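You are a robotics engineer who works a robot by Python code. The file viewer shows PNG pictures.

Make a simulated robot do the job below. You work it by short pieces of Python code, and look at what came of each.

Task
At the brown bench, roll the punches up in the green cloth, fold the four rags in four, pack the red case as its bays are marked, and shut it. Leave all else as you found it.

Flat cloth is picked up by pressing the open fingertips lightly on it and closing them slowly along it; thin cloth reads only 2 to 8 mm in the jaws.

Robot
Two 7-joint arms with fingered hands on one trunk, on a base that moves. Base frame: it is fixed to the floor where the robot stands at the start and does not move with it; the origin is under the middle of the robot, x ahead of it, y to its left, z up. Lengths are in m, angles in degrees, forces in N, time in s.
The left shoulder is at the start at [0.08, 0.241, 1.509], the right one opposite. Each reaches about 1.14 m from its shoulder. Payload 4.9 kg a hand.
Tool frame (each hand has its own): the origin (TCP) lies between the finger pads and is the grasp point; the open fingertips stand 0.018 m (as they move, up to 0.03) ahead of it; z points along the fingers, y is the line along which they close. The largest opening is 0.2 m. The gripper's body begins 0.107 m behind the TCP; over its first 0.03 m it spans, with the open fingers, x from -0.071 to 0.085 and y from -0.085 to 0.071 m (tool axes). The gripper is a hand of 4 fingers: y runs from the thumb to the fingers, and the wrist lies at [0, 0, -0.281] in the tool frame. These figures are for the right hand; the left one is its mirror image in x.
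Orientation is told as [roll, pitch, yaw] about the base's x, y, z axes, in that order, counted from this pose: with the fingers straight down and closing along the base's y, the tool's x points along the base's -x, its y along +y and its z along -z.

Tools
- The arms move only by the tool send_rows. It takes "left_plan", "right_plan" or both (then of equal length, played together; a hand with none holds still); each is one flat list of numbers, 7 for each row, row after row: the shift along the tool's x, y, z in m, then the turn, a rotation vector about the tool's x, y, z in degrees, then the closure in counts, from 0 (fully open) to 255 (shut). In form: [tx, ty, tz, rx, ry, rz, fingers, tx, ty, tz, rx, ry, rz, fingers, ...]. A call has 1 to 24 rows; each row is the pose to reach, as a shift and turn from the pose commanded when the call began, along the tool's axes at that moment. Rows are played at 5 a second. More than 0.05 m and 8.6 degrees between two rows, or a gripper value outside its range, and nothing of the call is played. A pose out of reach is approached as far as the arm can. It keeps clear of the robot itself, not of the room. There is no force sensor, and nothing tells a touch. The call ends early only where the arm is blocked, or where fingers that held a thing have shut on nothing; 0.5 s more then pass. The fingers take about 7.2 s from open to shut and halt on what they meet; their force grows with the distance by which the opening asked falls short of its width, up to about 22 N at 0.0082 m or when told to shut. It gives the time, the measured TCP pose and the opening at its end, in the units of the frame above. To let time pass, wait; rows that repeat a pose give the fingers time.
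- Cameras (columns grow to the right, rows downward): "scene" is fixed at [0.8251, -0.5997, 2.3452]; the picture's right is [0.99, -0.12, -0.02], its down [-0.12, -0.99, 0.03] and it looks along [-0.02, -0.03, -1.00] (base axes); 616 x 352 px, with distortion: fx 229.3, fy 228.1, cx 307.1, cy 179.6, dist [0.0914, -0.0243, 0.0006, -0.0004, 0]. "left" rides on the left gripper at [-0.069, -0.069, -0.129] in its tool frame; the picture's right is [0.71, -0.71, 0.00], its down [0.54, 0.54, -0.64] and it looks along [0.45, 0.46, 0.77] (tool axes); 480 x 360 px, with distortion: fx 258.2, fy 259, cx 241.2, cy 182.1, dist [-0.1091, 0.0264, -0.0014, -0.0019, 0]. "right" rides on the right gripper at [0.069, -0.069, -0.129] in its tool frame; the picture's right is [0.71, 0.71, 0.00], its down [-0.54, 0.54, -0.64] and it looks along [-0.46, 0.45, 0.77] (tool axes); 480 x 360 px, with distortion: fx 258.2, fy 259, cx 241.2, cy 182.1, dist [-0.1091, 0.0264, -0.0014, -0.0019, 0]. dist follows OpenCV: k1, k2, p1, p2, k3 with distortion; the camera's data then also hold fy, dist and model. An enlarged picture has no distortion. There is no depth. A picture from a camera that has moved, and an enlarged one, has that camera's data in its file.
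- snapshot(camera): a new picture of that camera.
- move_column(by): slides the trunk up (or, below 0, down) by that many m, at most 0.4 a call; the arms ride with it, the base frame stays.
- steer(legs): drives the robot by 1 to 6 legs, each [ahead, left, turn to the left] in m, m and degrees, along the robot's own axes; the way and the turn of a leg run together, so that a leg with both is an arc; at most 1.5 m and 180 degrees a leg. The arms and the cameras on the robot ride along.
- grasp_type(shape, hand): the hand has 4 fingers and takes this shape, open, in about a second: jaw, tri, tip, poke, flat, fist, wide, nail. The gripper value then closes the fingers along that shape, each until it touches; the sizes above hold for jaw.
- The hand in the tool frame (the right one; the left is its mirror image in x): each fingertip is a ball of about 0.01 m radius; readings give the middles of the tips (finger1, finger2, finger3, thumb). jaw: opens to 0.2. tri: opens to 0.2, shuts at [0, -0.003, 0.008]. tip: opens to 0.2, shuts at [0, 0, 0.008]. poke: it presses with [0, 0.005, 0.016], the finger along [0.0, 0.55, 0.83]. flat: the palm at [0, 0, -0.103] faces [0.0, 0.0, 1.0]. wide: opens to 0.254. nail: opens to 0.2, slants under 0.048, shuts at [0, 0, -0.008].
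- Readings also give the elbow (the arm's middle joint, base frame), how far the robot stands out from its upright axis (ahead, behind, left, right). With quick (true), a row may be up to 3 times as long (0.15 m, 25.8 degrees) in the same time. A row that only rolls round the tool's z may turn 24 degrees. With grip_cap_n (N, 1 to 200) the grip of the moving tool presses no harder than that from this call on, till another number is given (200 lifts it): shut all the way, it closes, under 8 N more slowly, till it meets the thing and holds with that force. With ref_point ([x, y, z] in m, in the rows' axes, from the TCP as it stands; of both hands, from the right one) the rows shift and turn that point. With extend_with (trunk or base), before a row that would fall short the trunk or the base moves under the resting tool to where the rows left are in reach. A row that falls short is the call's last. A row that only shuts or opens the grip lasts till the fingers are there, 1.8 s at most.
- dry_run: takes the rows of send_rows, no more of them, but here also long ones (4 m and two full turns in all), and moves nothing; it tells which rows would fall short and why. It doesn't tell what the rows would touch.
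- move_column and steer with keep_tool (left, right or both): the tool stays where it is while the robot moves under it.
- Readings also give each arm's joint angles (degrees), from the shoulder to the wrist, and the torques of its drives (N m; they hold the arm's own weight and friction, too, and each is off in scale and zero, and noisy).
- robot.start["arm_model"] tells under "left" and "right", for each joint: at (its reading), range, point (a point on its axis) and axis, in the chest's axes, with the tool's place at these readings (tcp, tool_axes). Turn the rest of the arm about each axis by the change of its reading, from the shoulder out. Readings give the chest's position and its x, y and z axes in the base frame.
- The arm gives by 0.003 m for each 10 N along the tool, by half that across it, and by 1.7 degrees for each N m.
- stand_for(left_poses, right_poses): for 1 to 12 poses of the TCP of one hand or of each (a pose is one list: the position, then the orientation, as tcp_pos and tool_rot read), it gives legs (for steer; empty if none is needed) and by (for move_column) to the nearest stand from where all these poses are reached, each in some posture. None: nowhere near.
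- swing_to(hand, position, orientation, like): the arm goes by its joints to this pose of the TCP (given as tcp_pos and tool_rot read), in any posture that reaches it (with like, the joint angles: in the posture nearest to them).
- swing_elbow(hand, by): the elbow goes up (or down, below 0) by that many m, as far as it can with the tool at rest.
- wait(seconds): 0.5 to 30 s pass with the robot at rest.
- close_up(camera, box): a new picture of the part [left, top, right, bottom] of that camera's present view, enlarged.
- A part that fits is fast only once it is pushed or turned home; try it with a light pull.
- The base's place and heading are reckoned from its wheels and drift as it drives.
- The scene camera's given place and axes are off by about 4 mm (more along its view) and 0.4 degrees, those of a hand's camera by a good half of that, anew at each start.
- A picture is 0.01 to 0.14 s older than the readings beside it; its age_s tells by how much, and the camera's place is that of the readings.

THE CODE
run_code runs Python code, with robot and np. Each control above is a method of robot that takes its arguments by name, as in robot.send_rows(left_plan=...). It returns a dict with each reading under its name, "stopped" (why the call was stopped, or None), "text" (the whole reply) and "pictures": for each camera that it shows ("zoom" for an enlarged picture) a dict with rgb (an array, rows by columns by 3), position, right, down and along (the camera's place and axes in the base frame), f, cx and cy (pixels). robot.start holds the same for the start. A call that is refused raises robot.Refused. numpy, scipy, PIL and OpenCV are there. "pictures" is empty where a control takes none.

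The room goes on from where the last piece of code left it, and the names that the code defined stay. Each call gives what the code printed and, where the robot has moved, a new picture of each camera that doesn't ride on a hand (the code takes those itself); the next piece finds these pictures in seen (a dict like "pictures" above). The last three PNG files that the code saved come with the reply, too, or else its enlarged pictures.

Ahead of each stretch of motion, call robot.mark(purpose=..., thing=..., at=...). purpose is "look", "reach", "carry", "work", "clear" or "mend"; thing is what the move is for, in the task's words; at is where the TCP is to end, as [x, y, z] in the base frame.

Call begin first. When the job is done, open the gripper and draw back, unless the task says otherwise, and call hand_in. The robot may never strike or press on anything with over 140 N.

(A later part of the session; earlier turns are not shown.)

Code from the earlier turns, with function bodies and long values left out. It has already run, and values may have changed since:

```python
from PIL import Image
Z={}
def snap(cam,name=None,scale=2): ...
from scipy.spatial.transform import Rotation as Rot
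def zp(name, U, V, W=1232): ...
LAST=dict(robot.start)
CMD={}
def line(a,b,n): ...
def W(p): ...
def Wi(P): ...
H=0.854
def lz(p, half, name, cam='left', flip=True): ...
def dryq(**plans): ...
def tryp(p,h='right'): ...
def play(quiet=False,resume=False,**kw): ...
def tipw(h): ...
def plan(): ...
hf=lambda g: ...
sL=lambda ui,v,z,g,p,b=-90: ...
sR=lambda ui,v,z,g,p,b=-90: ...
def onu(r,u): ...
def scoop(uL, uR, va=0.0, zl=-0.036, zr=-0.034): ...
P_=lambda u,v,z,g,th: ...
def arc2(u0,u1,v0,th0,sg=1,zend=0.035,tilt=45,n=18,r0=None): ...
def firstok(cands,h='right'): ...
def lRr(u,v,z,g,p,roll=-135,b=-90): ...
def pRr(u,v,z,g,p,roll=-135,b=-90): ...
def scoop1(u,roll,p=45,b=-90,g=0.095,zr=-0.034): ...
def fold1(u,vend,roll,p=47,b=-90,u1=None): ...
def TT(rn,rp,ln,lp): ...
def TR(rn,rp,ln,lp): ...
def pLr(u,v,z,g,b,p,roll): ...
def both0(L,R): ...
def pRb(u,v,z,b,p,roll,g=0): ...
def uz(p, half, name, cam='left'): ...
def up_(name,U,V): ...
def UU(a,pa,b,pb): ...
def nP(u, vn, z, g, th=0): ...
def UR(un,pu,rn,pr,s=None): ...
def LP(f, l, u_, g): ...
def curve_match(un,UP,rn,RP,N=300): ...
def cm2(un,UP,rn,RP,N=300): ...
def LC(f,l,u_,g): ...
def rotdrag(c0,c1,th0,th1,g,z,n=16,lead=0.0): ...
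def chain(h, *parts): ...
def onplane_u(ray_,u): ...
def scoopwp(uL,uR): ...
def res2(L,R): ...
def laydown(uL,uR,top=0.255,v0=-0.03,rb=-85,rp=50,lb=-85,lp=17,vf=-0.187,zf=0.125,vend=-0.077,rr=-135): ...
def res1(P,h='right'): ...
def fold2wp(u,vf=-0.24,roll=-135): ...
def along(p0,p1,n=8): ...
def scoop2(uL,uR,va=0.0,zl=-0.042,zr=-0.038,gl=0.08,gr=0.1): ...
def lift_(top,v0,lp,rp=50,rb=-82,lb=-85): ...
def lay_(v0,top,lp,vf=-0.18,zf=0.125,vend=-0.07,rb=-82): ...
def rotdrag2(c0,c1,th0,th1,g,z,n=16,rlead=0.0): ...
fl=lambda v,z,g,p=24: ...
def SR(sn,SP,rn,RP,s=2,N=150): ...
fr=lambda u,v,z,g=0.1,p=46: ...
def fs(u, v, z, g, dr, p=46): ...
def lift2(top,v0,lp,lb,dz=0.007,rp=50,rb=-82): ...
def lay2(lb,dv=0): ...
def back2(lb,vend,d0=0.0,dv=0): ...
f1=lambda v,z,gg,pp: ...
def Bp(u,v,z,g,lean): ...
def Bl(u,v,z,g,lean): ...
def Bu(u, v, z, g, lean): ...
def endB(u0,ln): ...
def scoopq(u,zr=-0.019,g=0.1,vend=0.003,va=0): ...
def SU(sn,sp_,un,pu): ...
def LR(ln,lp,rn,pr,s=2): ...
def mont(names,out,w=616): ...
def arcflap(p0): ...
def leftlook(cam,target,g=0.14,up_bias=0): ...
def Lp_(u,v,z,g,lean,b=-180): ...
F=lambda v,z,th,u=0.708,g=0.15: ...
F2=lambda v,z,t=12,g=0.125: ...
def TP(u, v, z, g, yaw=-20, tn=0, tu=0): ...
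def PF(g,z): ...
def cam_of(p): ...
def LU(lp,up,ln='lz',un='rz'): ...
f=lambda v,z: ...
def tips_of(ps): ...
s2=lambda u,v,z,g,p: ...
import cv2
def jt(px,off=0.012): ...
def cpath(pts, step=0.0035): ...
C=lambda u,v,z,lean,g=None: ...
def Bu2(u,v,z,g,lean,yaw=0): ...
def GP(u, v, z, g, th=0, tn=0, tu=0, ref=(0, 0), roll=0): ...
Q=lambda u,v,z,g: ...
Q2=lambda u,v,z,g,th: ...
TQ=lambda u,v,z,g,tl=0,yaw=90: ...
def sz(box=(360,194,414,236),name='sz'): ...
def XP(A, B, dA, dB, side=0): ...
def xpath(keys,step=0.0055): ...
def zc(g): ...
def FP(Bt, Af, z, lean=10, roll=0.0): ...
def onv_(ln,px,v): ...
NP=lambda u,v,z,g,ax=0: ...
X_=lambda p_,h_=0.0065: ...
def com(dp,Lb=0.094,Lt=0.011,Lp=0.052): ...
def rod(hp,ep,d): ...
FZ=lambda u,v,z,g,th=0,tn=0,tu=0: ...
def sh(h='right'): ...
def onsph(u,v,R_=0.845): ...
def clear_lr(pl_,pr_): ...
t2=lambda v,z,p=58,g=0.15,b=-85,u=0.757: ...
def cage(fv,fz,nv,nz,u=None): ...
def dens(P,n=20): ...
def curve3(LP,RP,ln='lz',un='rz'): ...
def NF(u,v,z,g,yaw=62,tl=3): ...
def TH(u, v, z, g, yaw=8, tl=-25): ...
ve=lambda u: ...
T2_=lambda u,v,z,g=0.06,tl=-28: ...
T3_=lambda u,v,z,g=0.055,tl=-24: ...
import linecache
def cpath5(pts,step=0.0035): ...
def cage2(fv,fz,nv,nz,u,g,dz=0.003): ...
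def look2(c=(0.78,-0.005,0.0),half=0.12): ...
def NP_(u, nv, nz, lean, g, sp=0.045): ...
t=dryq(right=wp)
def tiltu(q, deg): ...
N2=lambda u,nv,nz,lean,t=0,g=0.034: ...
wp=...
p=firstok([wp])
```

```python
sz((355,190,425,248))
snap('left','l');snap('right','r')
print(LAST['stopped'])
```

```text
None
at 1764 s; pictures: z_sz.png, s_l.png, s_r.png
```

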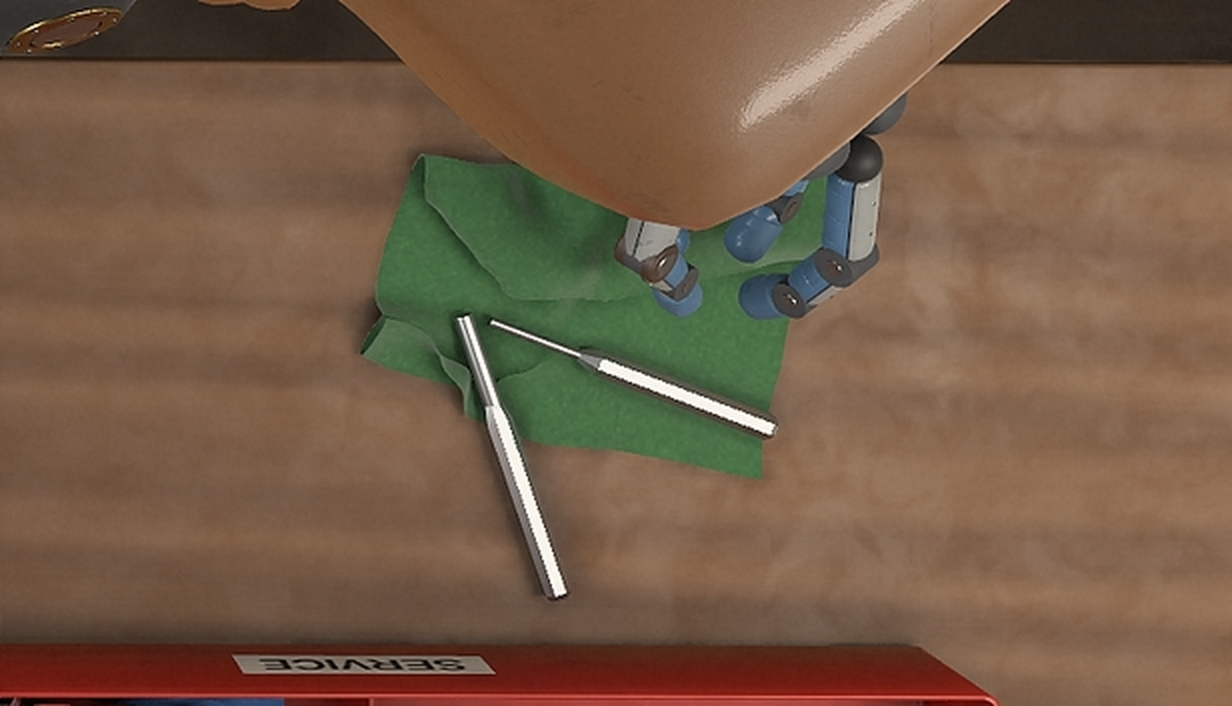

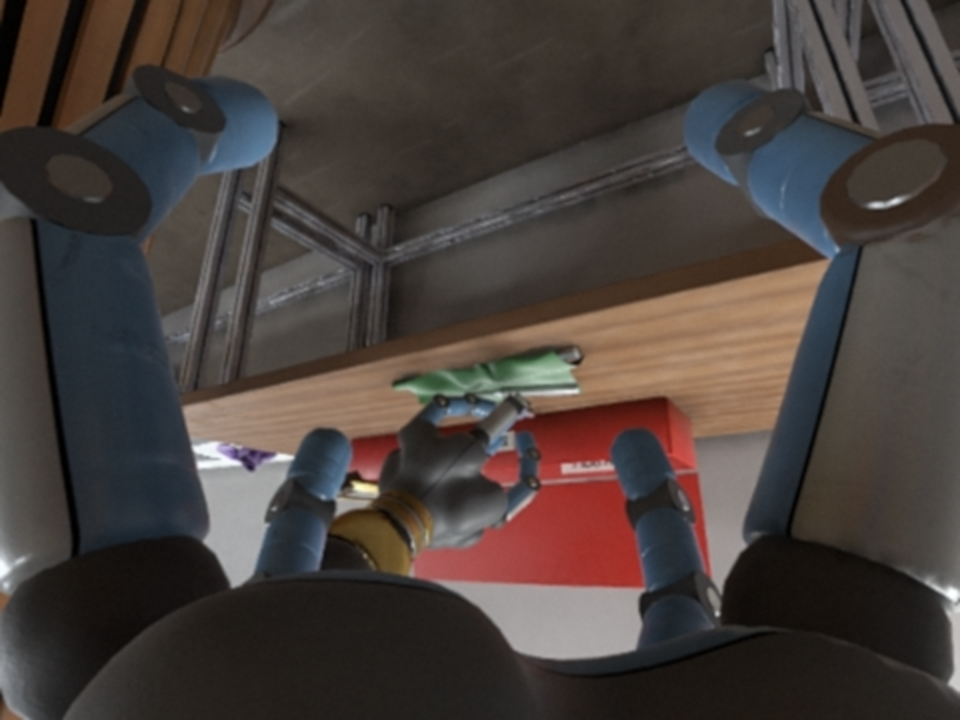

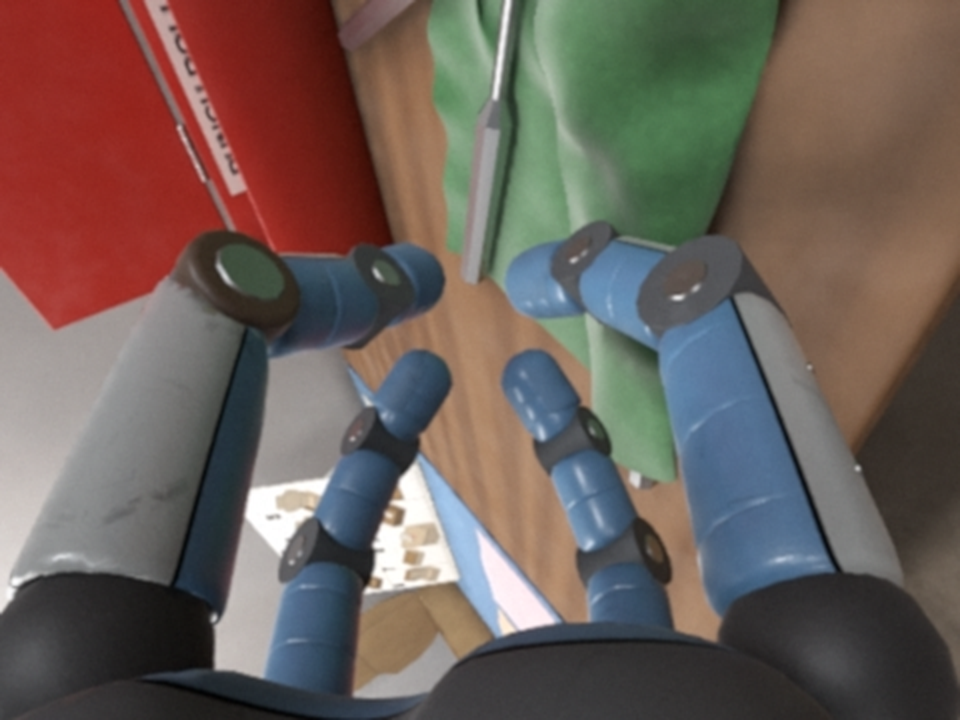

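```python
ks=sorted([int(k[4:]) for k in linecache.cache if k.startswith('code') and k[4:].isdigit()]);print(ks[-1])
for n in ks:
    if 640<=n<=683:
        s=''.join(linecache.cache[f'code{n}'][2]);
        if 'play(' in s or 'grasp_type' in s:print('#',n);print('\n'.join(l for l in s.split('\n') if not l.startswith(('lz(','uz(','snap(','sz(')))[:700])
lz([0.85,-0.075,H+0.005],0.04,'lz2')
z=robot.close_up(camera='right',box=[280,200,360,260])['pictures']['zoom'];Z['rz']=z;z['Wd']=1232
Image.fromarray(z['rgb']).resize((1232,924),Image.LANCZOS).save('z_rz.png')
```

```text
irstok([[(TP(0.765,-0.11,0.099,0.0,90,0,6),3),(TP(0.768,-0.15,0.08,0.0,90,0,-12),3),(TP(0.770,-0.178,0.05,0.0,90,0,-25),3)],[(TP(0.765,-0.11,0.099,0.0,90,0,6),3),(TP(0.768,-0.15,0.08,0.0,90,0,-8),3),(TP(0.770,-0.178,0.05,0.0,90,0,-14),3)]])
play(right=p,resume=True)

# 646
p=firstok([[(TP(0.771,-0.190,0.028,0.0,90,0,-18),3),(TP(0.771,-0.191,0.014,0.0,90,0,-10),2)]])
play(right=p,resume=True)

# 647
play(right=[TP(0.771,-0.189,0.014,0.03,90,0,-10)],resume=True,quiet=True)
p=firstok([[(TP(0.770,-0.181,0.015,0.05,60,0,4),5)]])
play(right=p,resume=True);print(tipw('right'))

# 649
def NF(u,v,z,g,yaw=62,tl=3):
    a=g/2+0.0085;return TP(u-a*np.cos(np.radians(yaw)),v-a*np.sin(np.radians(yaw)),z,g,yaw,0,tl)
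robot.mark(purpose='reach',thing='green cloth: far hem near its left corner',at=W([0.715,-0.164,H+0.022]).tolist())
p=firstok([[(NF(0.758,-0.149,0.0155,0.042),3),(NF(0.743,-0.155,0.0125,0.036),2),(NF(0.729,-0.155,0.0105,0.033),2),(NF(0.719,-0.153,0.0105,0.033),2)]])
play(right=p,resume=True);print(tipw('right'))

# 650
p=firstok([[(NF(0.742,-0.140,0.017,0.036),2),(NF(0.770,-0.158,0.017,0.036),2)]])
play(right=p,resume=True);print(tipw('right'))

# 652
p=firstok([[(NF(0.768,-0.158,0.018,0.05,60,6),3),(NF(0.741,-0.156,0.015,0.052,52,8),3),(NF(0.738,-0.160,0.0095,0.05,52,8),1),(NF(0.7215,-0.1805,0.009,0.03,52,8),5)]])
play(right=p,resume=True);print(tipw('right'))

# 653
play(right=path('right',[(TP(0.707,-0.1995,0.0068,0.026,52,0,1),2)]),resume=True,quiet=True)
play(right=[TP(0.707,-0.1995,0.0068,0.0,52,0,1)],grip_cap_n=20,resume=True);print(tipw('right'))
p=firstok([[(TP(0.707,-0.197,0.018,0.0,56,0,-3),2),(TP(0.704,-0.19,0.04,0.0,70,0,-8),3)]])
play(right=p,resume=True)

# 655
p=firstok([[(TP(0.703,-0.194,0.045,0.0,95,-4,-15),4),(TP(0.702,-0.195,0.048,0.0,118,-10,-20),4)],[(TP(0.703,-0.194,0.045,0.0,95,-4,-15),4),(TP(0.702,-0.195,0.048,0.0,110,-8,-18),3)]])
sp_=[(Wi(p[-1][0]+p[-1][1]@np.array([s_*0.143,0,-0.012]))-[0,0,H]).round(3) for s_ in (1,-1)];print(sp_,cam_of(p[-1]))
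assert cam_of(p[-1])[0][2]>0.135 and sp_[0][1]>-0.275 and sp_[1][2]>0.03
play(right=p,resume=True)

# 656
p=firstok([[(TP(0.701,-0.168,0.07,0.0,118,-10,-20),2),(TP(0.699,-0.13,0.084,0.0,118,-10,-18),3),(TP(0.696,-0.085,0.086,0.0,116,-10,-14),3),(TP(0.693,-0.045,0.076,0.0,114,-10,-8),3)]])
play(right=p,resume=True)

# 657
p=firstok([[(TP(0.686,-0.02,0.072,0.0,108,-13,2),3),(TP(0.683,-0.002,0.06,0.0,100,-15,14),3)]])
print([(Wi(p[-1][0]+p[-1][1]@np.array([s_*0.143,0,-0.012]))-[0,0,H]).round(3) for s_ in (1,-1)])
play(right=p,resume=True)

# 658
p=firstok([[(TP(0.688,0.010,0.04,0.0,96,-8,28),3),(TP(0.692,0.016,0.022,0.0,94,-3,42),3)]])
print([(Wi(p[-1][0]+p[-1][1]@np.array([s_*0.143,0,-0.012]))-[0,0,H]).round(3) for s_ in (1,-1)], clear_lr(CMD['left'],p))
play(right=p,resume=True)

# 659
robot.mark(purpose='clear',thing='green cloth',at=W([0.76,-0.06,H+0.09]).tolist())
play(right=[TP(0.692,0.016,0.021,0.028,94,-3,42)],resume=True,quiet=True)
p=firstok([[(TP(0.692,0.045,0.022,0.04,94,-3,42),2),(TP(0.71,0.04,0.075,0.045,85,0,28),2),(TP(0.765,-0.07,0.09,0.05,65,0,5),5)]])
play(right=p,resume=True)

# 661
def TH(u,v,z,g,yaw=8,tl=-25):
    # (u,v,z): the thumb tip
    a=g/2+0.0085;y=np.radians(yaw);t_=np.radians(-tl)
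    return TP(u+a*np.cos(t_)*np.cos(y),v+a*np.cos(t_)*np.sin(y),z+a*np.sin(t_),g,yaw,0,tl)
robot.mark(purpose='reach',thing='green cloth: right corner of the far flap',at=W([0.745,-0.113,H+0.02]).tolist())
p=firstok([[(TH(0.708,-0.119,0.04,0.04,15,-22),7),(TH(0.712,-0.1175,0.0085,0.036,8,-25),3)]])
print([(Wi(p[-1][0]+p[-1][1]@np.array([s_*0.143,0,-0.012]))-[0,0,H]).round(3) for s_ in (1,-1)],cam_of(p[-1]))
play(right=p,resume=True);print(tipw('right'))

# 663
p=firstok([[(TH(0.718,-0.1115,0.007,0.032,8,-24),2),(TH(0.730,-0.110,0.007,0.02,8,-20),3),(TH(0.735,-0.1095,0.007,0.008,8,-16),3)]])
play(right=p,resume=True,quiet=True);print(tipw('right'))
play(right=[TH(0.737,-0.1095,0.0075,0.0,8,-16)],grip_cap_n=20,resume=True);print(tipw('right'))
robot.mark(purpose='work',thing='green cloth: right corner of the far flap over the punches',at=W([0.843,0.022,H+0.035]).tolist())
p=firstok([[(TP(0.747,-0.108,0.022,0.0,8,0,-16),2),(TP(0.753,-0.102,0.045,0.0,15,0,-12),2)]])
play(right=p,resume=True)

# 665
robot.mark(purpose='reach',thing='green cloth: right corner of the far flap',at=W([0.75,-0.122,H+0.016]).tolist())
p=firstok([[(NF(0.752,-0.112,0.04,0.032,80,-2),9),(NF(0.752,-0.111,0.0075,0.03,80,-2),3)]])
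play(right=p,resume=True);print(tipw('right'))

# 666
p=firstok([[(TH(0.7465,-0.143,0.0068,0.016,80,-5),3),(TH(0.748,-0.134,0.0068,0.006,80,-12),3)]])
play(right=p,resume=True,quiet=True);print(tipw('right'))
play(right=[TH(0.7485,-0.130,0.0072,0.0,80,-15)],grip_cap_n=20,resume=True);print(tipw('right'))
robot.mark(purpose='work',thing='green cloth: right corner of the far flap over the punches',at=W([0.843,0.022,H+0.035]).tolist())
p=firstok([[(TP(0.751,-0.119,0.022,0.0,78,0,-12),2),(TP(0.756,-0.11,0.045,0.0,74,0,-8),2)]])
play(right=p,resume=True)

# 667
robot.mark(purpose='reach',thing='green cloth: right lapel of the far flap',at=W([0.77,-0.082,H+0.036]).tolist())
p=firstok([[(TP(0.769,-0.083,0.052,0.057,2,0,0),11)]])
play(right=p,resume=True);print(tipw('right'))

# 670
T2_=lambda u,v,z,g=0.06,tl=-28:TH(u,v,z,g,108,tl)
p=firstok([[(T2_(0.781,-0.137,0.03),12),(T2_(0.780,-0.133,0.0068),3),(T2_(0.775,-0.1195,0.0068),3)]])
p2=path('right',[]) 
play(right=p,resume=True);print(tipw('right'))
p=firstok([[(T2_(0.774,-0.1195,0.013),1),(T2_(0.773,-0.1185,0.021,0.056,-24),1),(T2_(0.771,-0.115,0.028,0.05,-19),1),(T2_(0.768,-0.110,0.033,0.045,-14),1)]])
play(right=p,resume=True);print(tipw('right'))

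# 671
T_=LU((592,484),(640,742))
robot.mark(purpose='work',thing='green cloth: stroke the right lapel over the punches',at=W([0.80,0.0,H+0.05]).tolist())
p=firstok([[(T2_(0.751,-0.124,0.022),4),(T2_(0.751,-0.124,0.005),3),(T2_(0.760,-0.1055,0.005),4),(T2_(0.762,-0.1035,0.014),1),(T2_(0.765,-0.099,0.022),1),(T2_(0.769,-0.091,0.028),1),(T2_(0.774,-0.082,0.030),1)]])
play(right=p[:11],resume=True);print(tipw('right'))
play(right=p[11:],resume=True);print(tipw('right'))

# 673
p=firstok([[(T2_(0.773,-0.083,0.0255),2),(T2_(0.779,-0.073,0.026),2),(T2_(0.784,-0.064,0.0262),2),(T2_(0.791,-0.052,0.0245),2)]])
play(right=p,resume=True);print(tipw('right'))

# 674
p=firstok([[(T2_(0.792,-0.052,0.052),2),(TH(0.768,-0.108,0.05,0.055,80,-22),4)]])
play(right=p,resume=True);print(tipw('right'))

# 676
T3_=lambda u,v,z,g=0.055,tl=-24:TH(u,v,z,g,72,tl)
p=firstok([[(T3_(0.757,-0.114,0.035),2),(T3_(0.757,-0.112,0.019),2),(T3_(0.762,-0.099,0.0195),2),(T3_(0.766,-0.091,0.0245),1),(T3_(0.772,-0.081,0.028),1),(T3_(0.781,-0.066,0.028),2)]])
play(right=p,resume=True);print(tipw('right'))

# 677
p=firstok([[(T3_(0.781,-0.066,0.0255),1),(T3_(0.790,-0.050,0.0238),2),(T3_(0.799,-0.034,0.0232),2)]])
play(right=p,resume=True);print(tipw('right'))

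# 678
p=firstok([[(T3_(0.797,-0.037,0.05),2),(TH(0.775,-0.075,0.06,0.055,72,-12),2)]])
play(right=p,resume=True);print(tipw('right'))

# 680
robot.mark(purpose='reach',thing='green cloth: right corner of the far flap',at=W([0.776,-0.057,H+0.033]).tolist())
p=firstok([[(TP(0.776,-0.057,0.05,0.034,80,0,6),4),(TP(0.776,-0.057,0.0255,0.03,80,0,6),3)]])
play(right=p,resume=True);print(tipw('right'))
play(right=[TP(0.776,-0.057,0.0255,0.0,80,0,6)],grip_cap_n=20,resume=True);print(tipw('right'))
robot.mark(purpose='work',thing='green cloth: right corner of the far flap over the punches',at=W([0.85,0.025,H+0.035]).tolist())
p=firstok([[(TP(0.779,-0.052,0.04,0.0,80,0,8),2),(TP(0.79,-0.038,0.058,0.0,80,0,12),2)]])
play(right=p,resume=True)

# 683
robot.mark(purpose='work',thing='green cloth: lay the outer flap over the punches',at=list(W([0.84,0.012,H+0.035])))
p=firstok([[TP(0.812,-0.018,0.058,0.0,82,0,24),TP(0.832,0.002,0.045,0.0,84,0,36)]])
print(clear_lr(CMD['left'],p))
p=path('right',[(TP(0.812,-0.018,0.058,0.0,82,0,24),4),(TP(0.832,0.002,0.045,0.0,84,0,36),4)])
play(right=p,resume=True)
at 1764 s; pictures: z_lz2.png, z_rz.png
```

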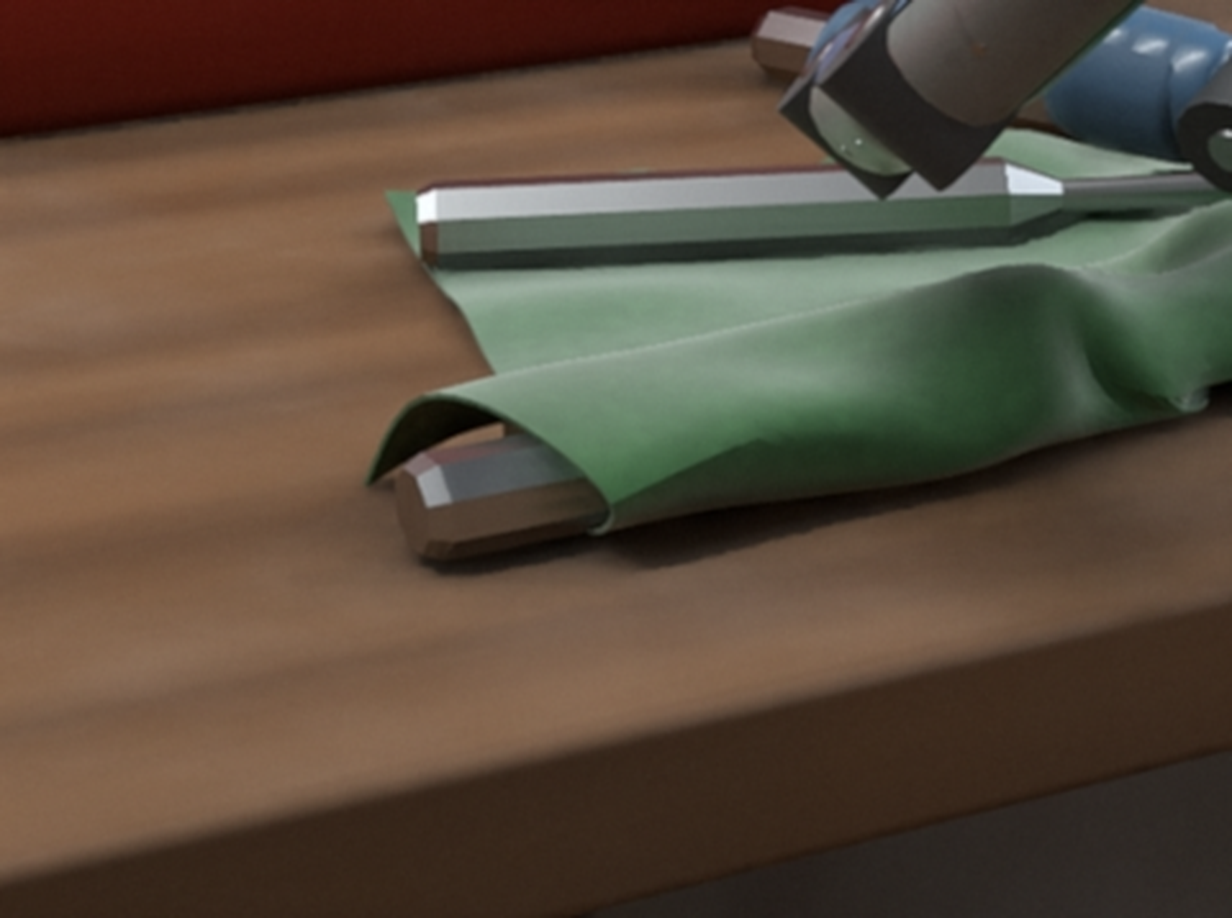

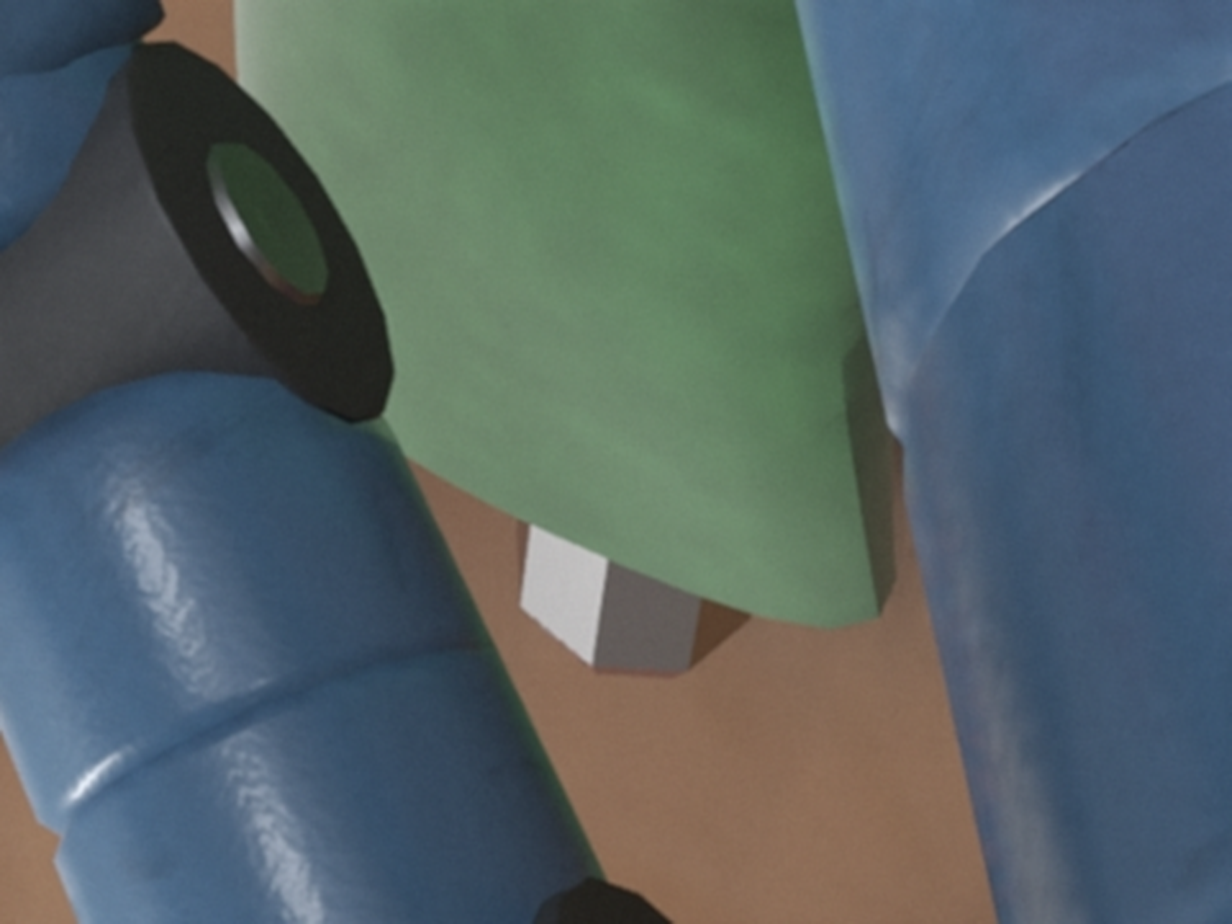

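```python
z=robot.close_up(camera='left',box=[100,0,380,210])['pictures']['zoom']
Image.fromarray(z['rgb'][::-1,::-1]).resize((1232,924),Image.LANCZOS).save('z_fl.png')
lz([0.74,-0.08,H+0.005],0.10,'lz')
sz((280,100,500,226),'sz2')
```

```text
at 1764 s; pictures: z_fl.png, z_lz.png, z_sz2.png
```

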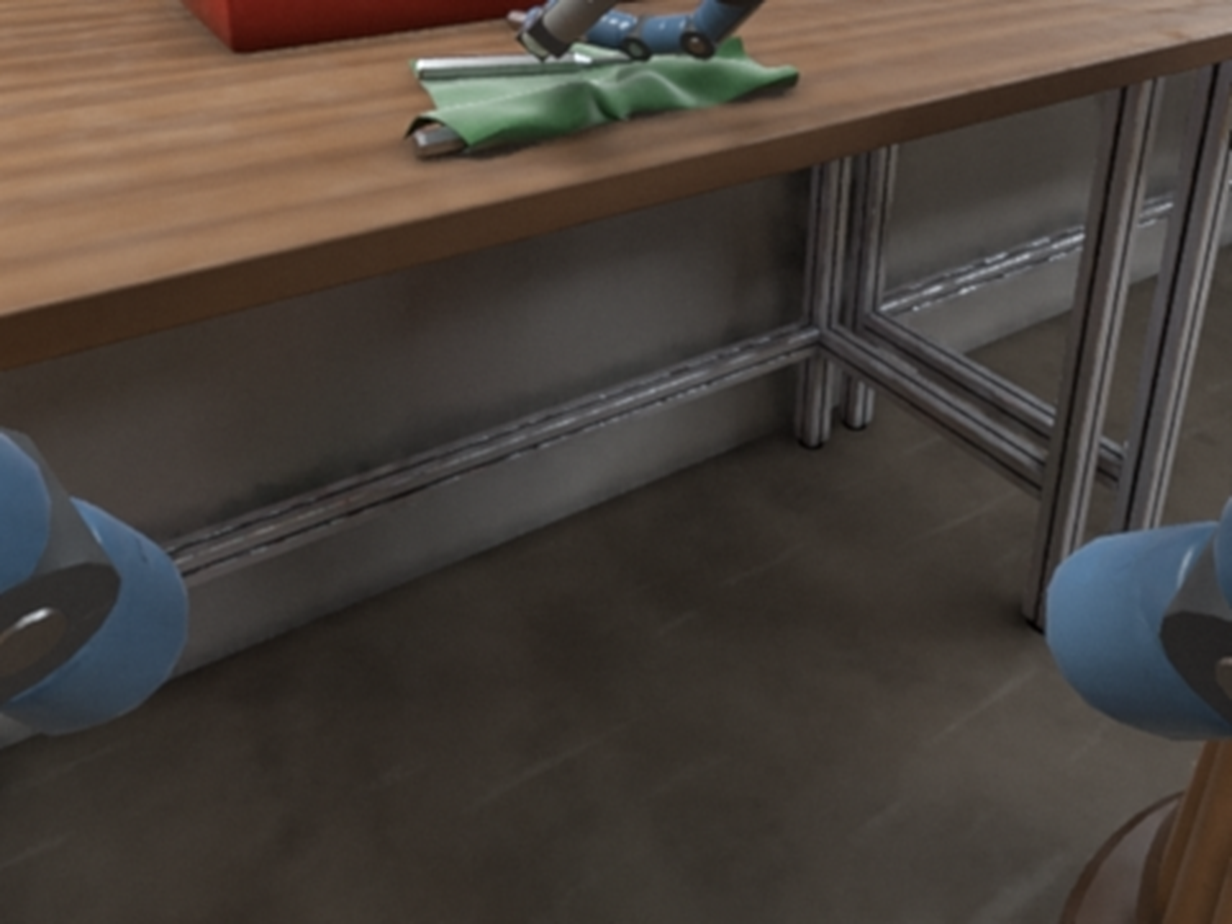

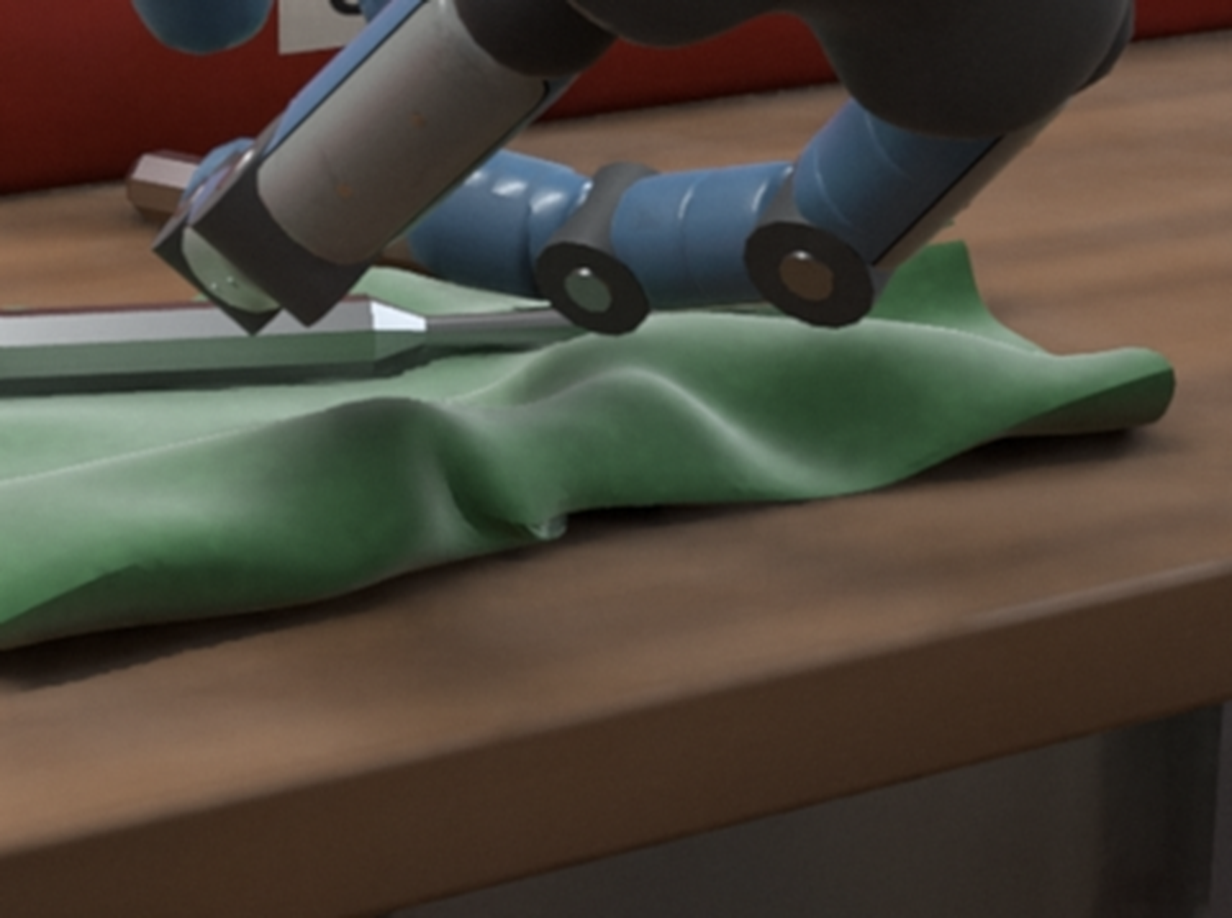

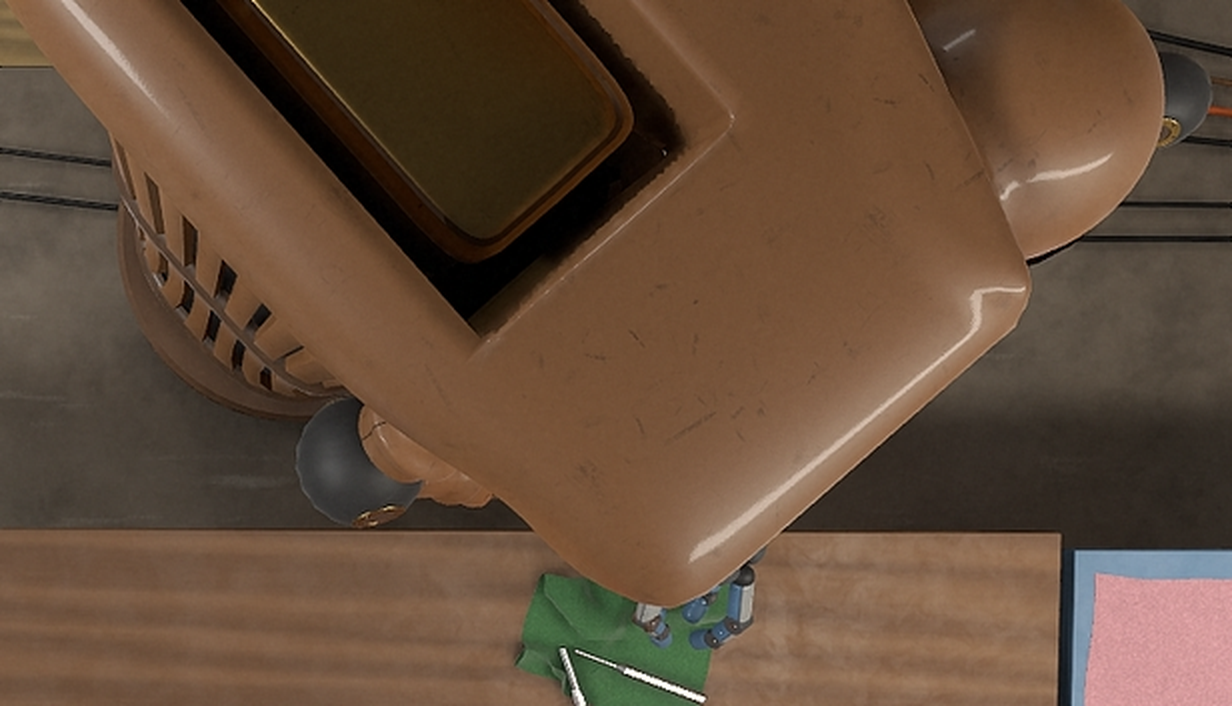

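```python
s628=''.join(linecache.cache['code627'][2]);print(s628[:900])
robot.mark(purpose='mend',thing='green cloth: open the flap after the roll slipped',at=list(W([0.745,-0.10,H+0.10])))
p=firstok([[GP(0.745,-0.10,0.105,0.09,0,5)]])
play(right=p,resume=True);print(cam_of(CMD['right']))
snap('right','r');lz([0.74,-0.11,H+0.005],0.16,'lz');sz((355,190,425,248))
```

```text
cand 0 7
right t 1765.7 tcp [ 0.7441 -0.1003  0.9661] err [-1.1 -0.9 -0.9] gap 0.0876 q [11.5, -52.8, 60.7, 120.3, 39.2, -86.1, -63.0]
(array([ 0.647, -0.088,  0.241]), array([ 0.64, -0.07, -0.77]))
at 1766 s; pictures: scene, s_r.png, z_lz.png, z_sz.png
```

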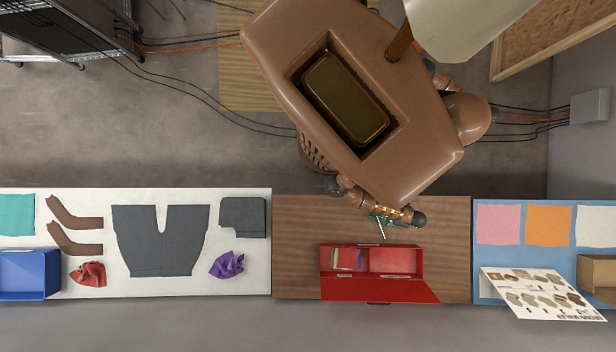

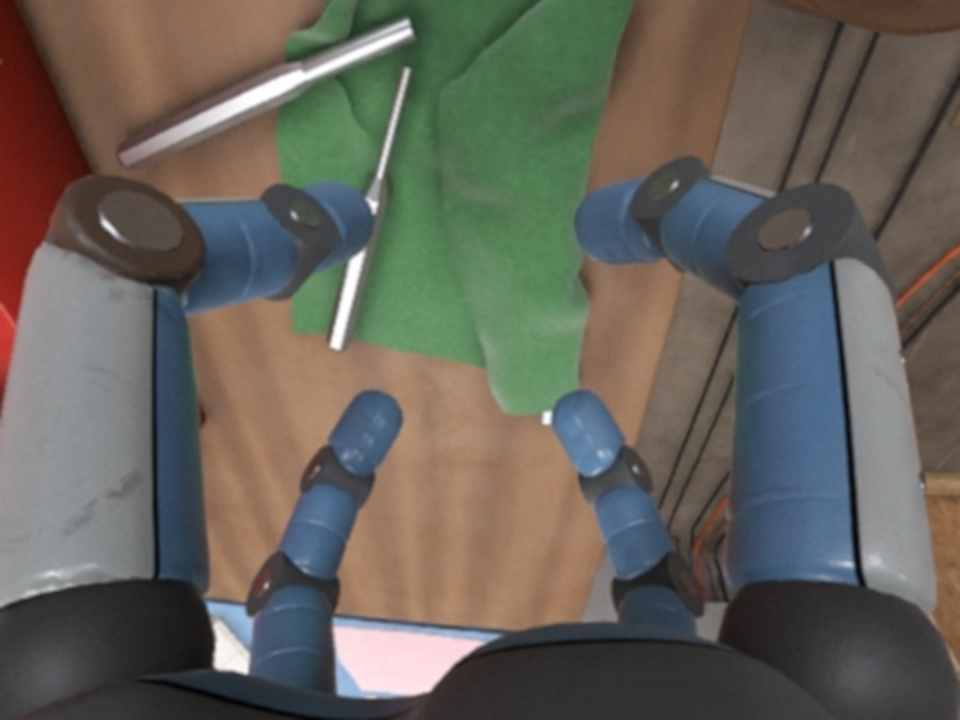

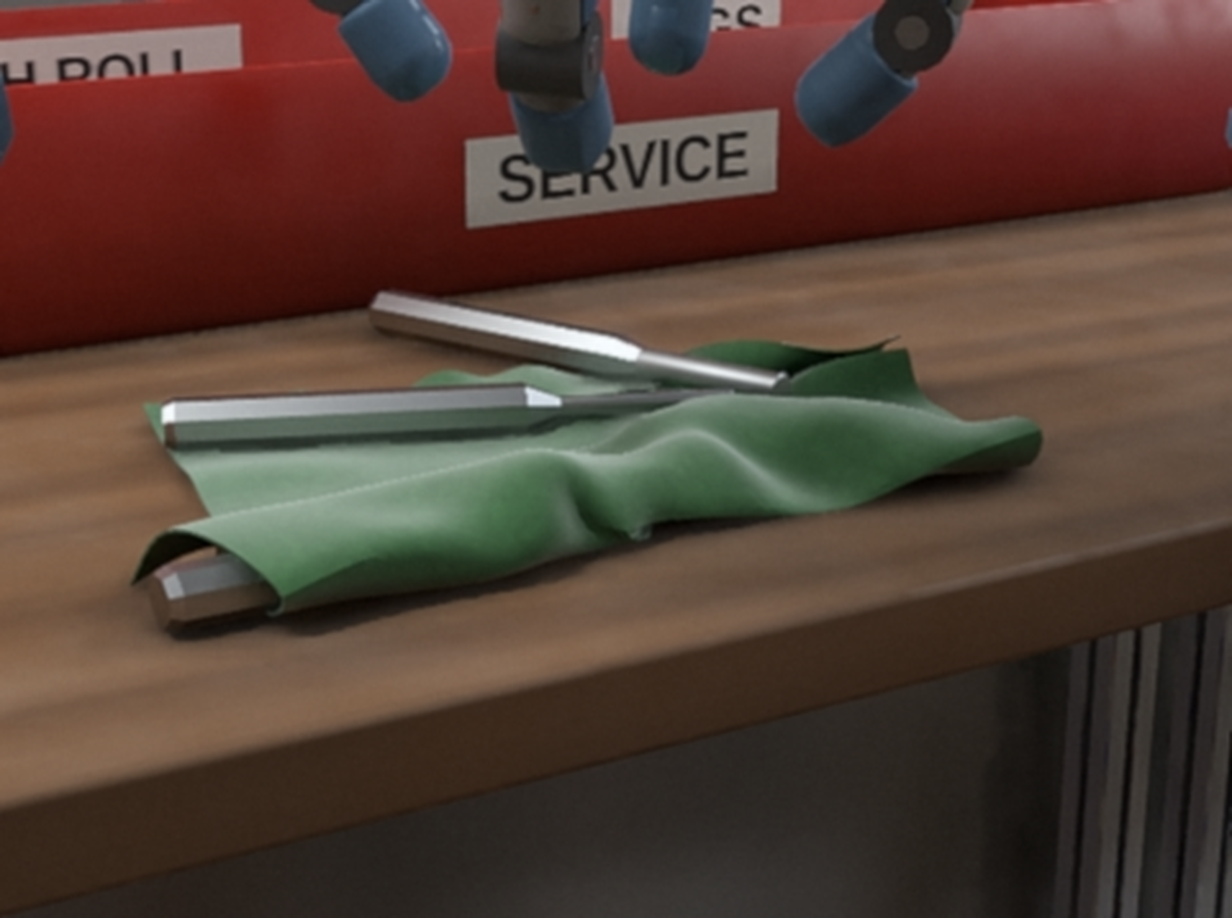

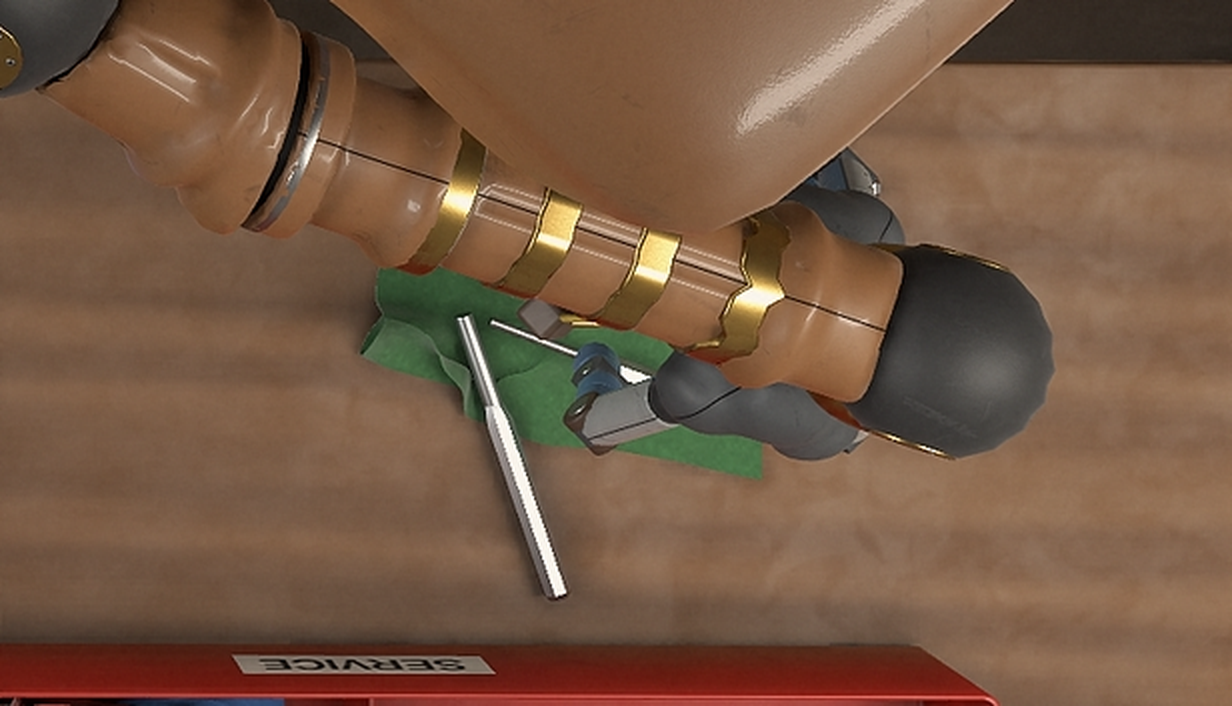

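```python
from PIL import ImageDraw
def ortho(box=(0.58,0.92,-0.30,0.06),h=0.003,cam='right',name='o',zoom=True,res=0.0003):
    u0,u1,v0,v1=box
    U,V=np.meshgrid(np.arange(u0,u1,res),np.arange(v1,v0,-res))
    O=W(np.array([0,0,H+h]));eu=W(np.array([1.,0,H+h]))-O;ev=W(np.array([0,1.,H+h]))-O
    X=O+U[...,None]*eu+V[...,None]*ev
    pic=robot.snapshot(camera=cam)['pictures'][cam]
    def pr(z,dist):
        d=X-z['position'];a=d@z['along'];x=d@z['right']/a;y=d@z['down']/a
        if dist:
            k1,k2,p1,p2=-0.1091,0.0264,-0.0014,-0.0019;r2=x*x+y*y;s=1+k1*r2+k2*r2*r2
            x,y=x*s+2*p1*x*y+p2*(r2+2*x*x),y*s+p1*(r2+2*y*y)+2*p2*x*y
        mx=x*z['f']+z['cx'];my=y*z.get('fy',z['f'])+z['cy'];ok=(a>0)&(mx>=0)&(mx<z['rgb'].shape[1]-1)&(my>=0)&(my<z['rgb'].shape[0]-1)
        return mx.astype('f4'),my.astype('f4'),ok
    mx,my,ok=pr(pic,True);img=cv2.remap(np.ascontiguousarray(pic['rgb']),mx,my,cv2.INTER_CUBIC);img[~ok]=0
    if zoom and ok.any():
        for bx in [(0,0,256,192),(224,0,480,192),(0,168,256,360),(224,168,480,360),(112,0,368,192),(112,84,368,276)]:
            if not (ok&(mx>bx[0])&(mx<bx[2])&(my>bx[1])&(my<bx[3])).any():continue
            z=robot.close_up(camera=cam,box=list(bx))['pictures']['zoom'];ax,ay,k=pr(z,False)
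            im=cv2.remap(np.ascontiguousarray(z['rgb']),ax,ay,cv2.INTER_CUBIC);img[k]=im[k]
    I=Image.fromarray(img);D=ImageDraw.Draw(I)
    for u in np.arange(np.ceil(u0/0.02)*0.02,u1,0.02):
        x=(u-u0)/res;D.text((x-10,2),f'{u:.2f}',fill=(255,255,0))
        for v in np.arange(np.ceil(v0/0.02)*0.02,v1,0.02):
            y=(v1-v)/res;D.line([x-3,y,x+3,y],fill=(255,255,0));D.line([x,y-3,x,y+3],fill=(255,255,0))
    for v in np.arange(np.ceil(v0/0.02)*0.02,v1,0.02):D.text((2,(v1-v)/res-5),f'{v:.2f}',fill=(255,255,0))
    I.save(f'z_{name}.png');Z[name+'_box']=(u0,v1,res)
def OP(x,y,name='o'):
    u0,v1,res=Z[name+'_box'];return np.array([u0+x*res,v1-y*res])
ortho((0.58,0.92,-0.30,0.02),0.004)
```

```text
at 1766 s; pictures: z_o.png
```

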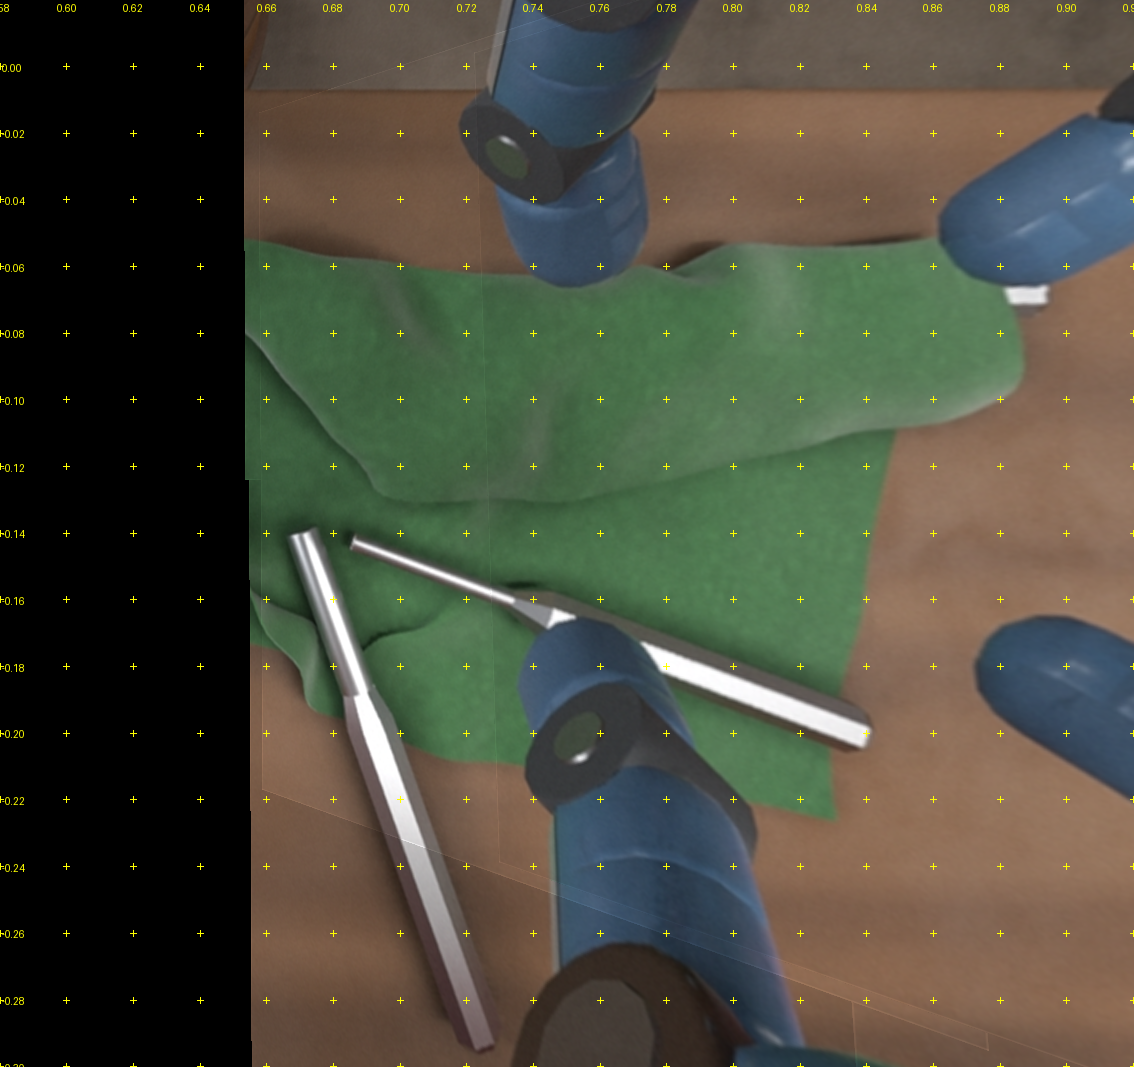

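```python
def rayv(name,px,vs):
    o,d=zp(name,*px);a=Wi(o);b=Wi(o+d)-a
    return [(a+b*(v-a[1])/b[1]-[0,0,H]).round(3).tolist() for v in vs]
for px in [(135,580),(165,533),(300,495),(450,465),(550,450),(690,430),(640,420),(740,397),(870,400),(1020,418),(897,338),(905,350),(740,342)]:
    print(px,rayv('lz',px,(-0.07,-0.09,-0.11,-0.13) if px[1]>360 else (-0.14,-0.16,-0.18)))
uz([0.76,-0.09,H+0.01],0.12,'rz','right')
```

```text
(135, 580) [[0.888, -0.07, 0.01], [0.881, -0.09, 0.003], [0.873, -0.11, -0.005], [0.866, -0.13, -0.013]]
(165, 533) [[0.88, -0.07, 0.02], [0.873, -0.09, 0.012], [0.865, -0.11, 0.005], [0.858, -0.13, -0.002]]
(300, 495) [[0.848, -0.07, 0.023], [0.839, -0.09, 0.016], [0.83, -0.11, 0.009], [0.821, -0.13, 0.002]]
(450, 465) [[0.809, -0.07, 0.024], [0.799, -0.09, 0.017], [0.788, -0.11, 0.01], [0.778, -0.13, 0.003]]
(550, 450) [[0.782, -0.07, 0.023], [0.771, -0.09, 0.016], [0.759, -0.11, 0.009], [0.748, -0.13, 0.002]]
(690, 430) [[0.742, -0.07, 0.022], [0.729, -0.09, 0.015], [0.716, -0.11, 0.008], [0.702, -0.13, 0.001]]
(640, 420) [[0.757, -0.07, 0.027], [0.744, -0.09, 0.02], [0.732, -0.11, 0.013], [0.719, -0.13, 0.006]]
(740, 397) [[0.727, -0.07, 0.028], [0.713, -0.09, 0.022], [0.7, -0.11, 0.015], [0.686, -0.13, 0.008]]
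(870, 400) [[0.686, -0.07, 0.022], [0.671, -0.09, 0.015], [0.655, -0.11, 0.008], [0.64, -0.13, 0.0]]
(1020, 418) [[0.635, -0.07, 0.009], [0.617, -0.09, 0.001], [0.599, -0.11, -0.006], [0.582, -0.13, -0.014]]
(897, 338) [[0.623, -0.14, 0.015], [0.607, -0.16, 0.008], [0.591, -0.18, 0.002]]
(905, 350) [[0.619, -0.14, 0.011], [0.603, -0.16, 0.004], [0.587, -0.18, -0.003]]
(740, 342) [[0.679, -0.14, 0.021], [0.665, -0.16, 0.015], [0.651, -0.18, 0.009]]
at 1766 s; pictures: z_rz.png
```

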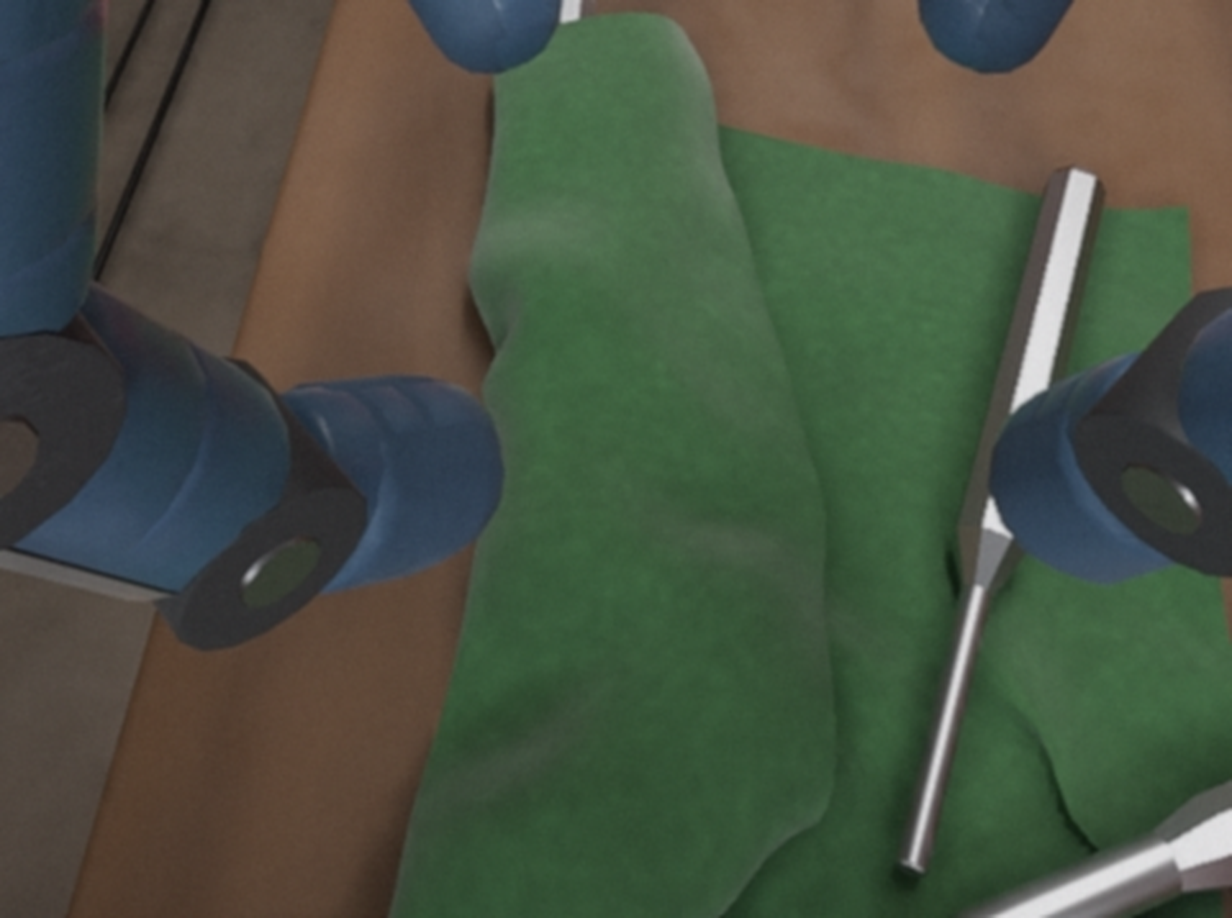

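```python
cb=lambda v,z,th=9,u=0.77,g=0.15,tn=-6:GP(u,v,z,g,th,tn,0,(0,-1))
print(tips_of(cb(-0.113,0.0105)).round(4))
robot.mark(purpose='mend',thing='green cloth: turn the near flap back',at=list(W([0.77,0.02,H+0.02])))
p=firstok([[(cb(-0.114,0.035),9),(cb(-0.114,0.0105),3),(cb(-0.103,0.0112),2),cb(-0.096,0.0175),cb(-0.088,0.0222),(cb(-0.075,0.0235),2),(cb(-0.062,0.0215),2)]])
play(right=p,resume=True,grip_cap_n=8);print(tipw('right'))
snap('right','r');lz([0.75,-0.08,H+0.005],0.16,'lz')
```

```text
[[ 0.6924 -0.005   0.023 ]
 [ 0.8104  0.0137  0.023 ]
 [ 0.829  -0.1037  0.0105]
 [ 0.711  -0.1223  0.0105]]
cand 0 20
right t 1770.0 tcp [ 0.7607 -0.0053  0.89  ] err [-0.3 -1.1  0.3] gap 0.1506 q [9.9, -50.1, 51.5, 114.9, 42.8, -82.5, -67.9]
[[ 0.6923  0.0453  0.0339]
 [ 0.811   0.0639  0.0341]
 [ 0.8289 -0.056   0.0218]
 [ 0.7101 -0.0724  0.0213]]
at 1770 s; pictures: scene, s_r.png, z_lz.png
```

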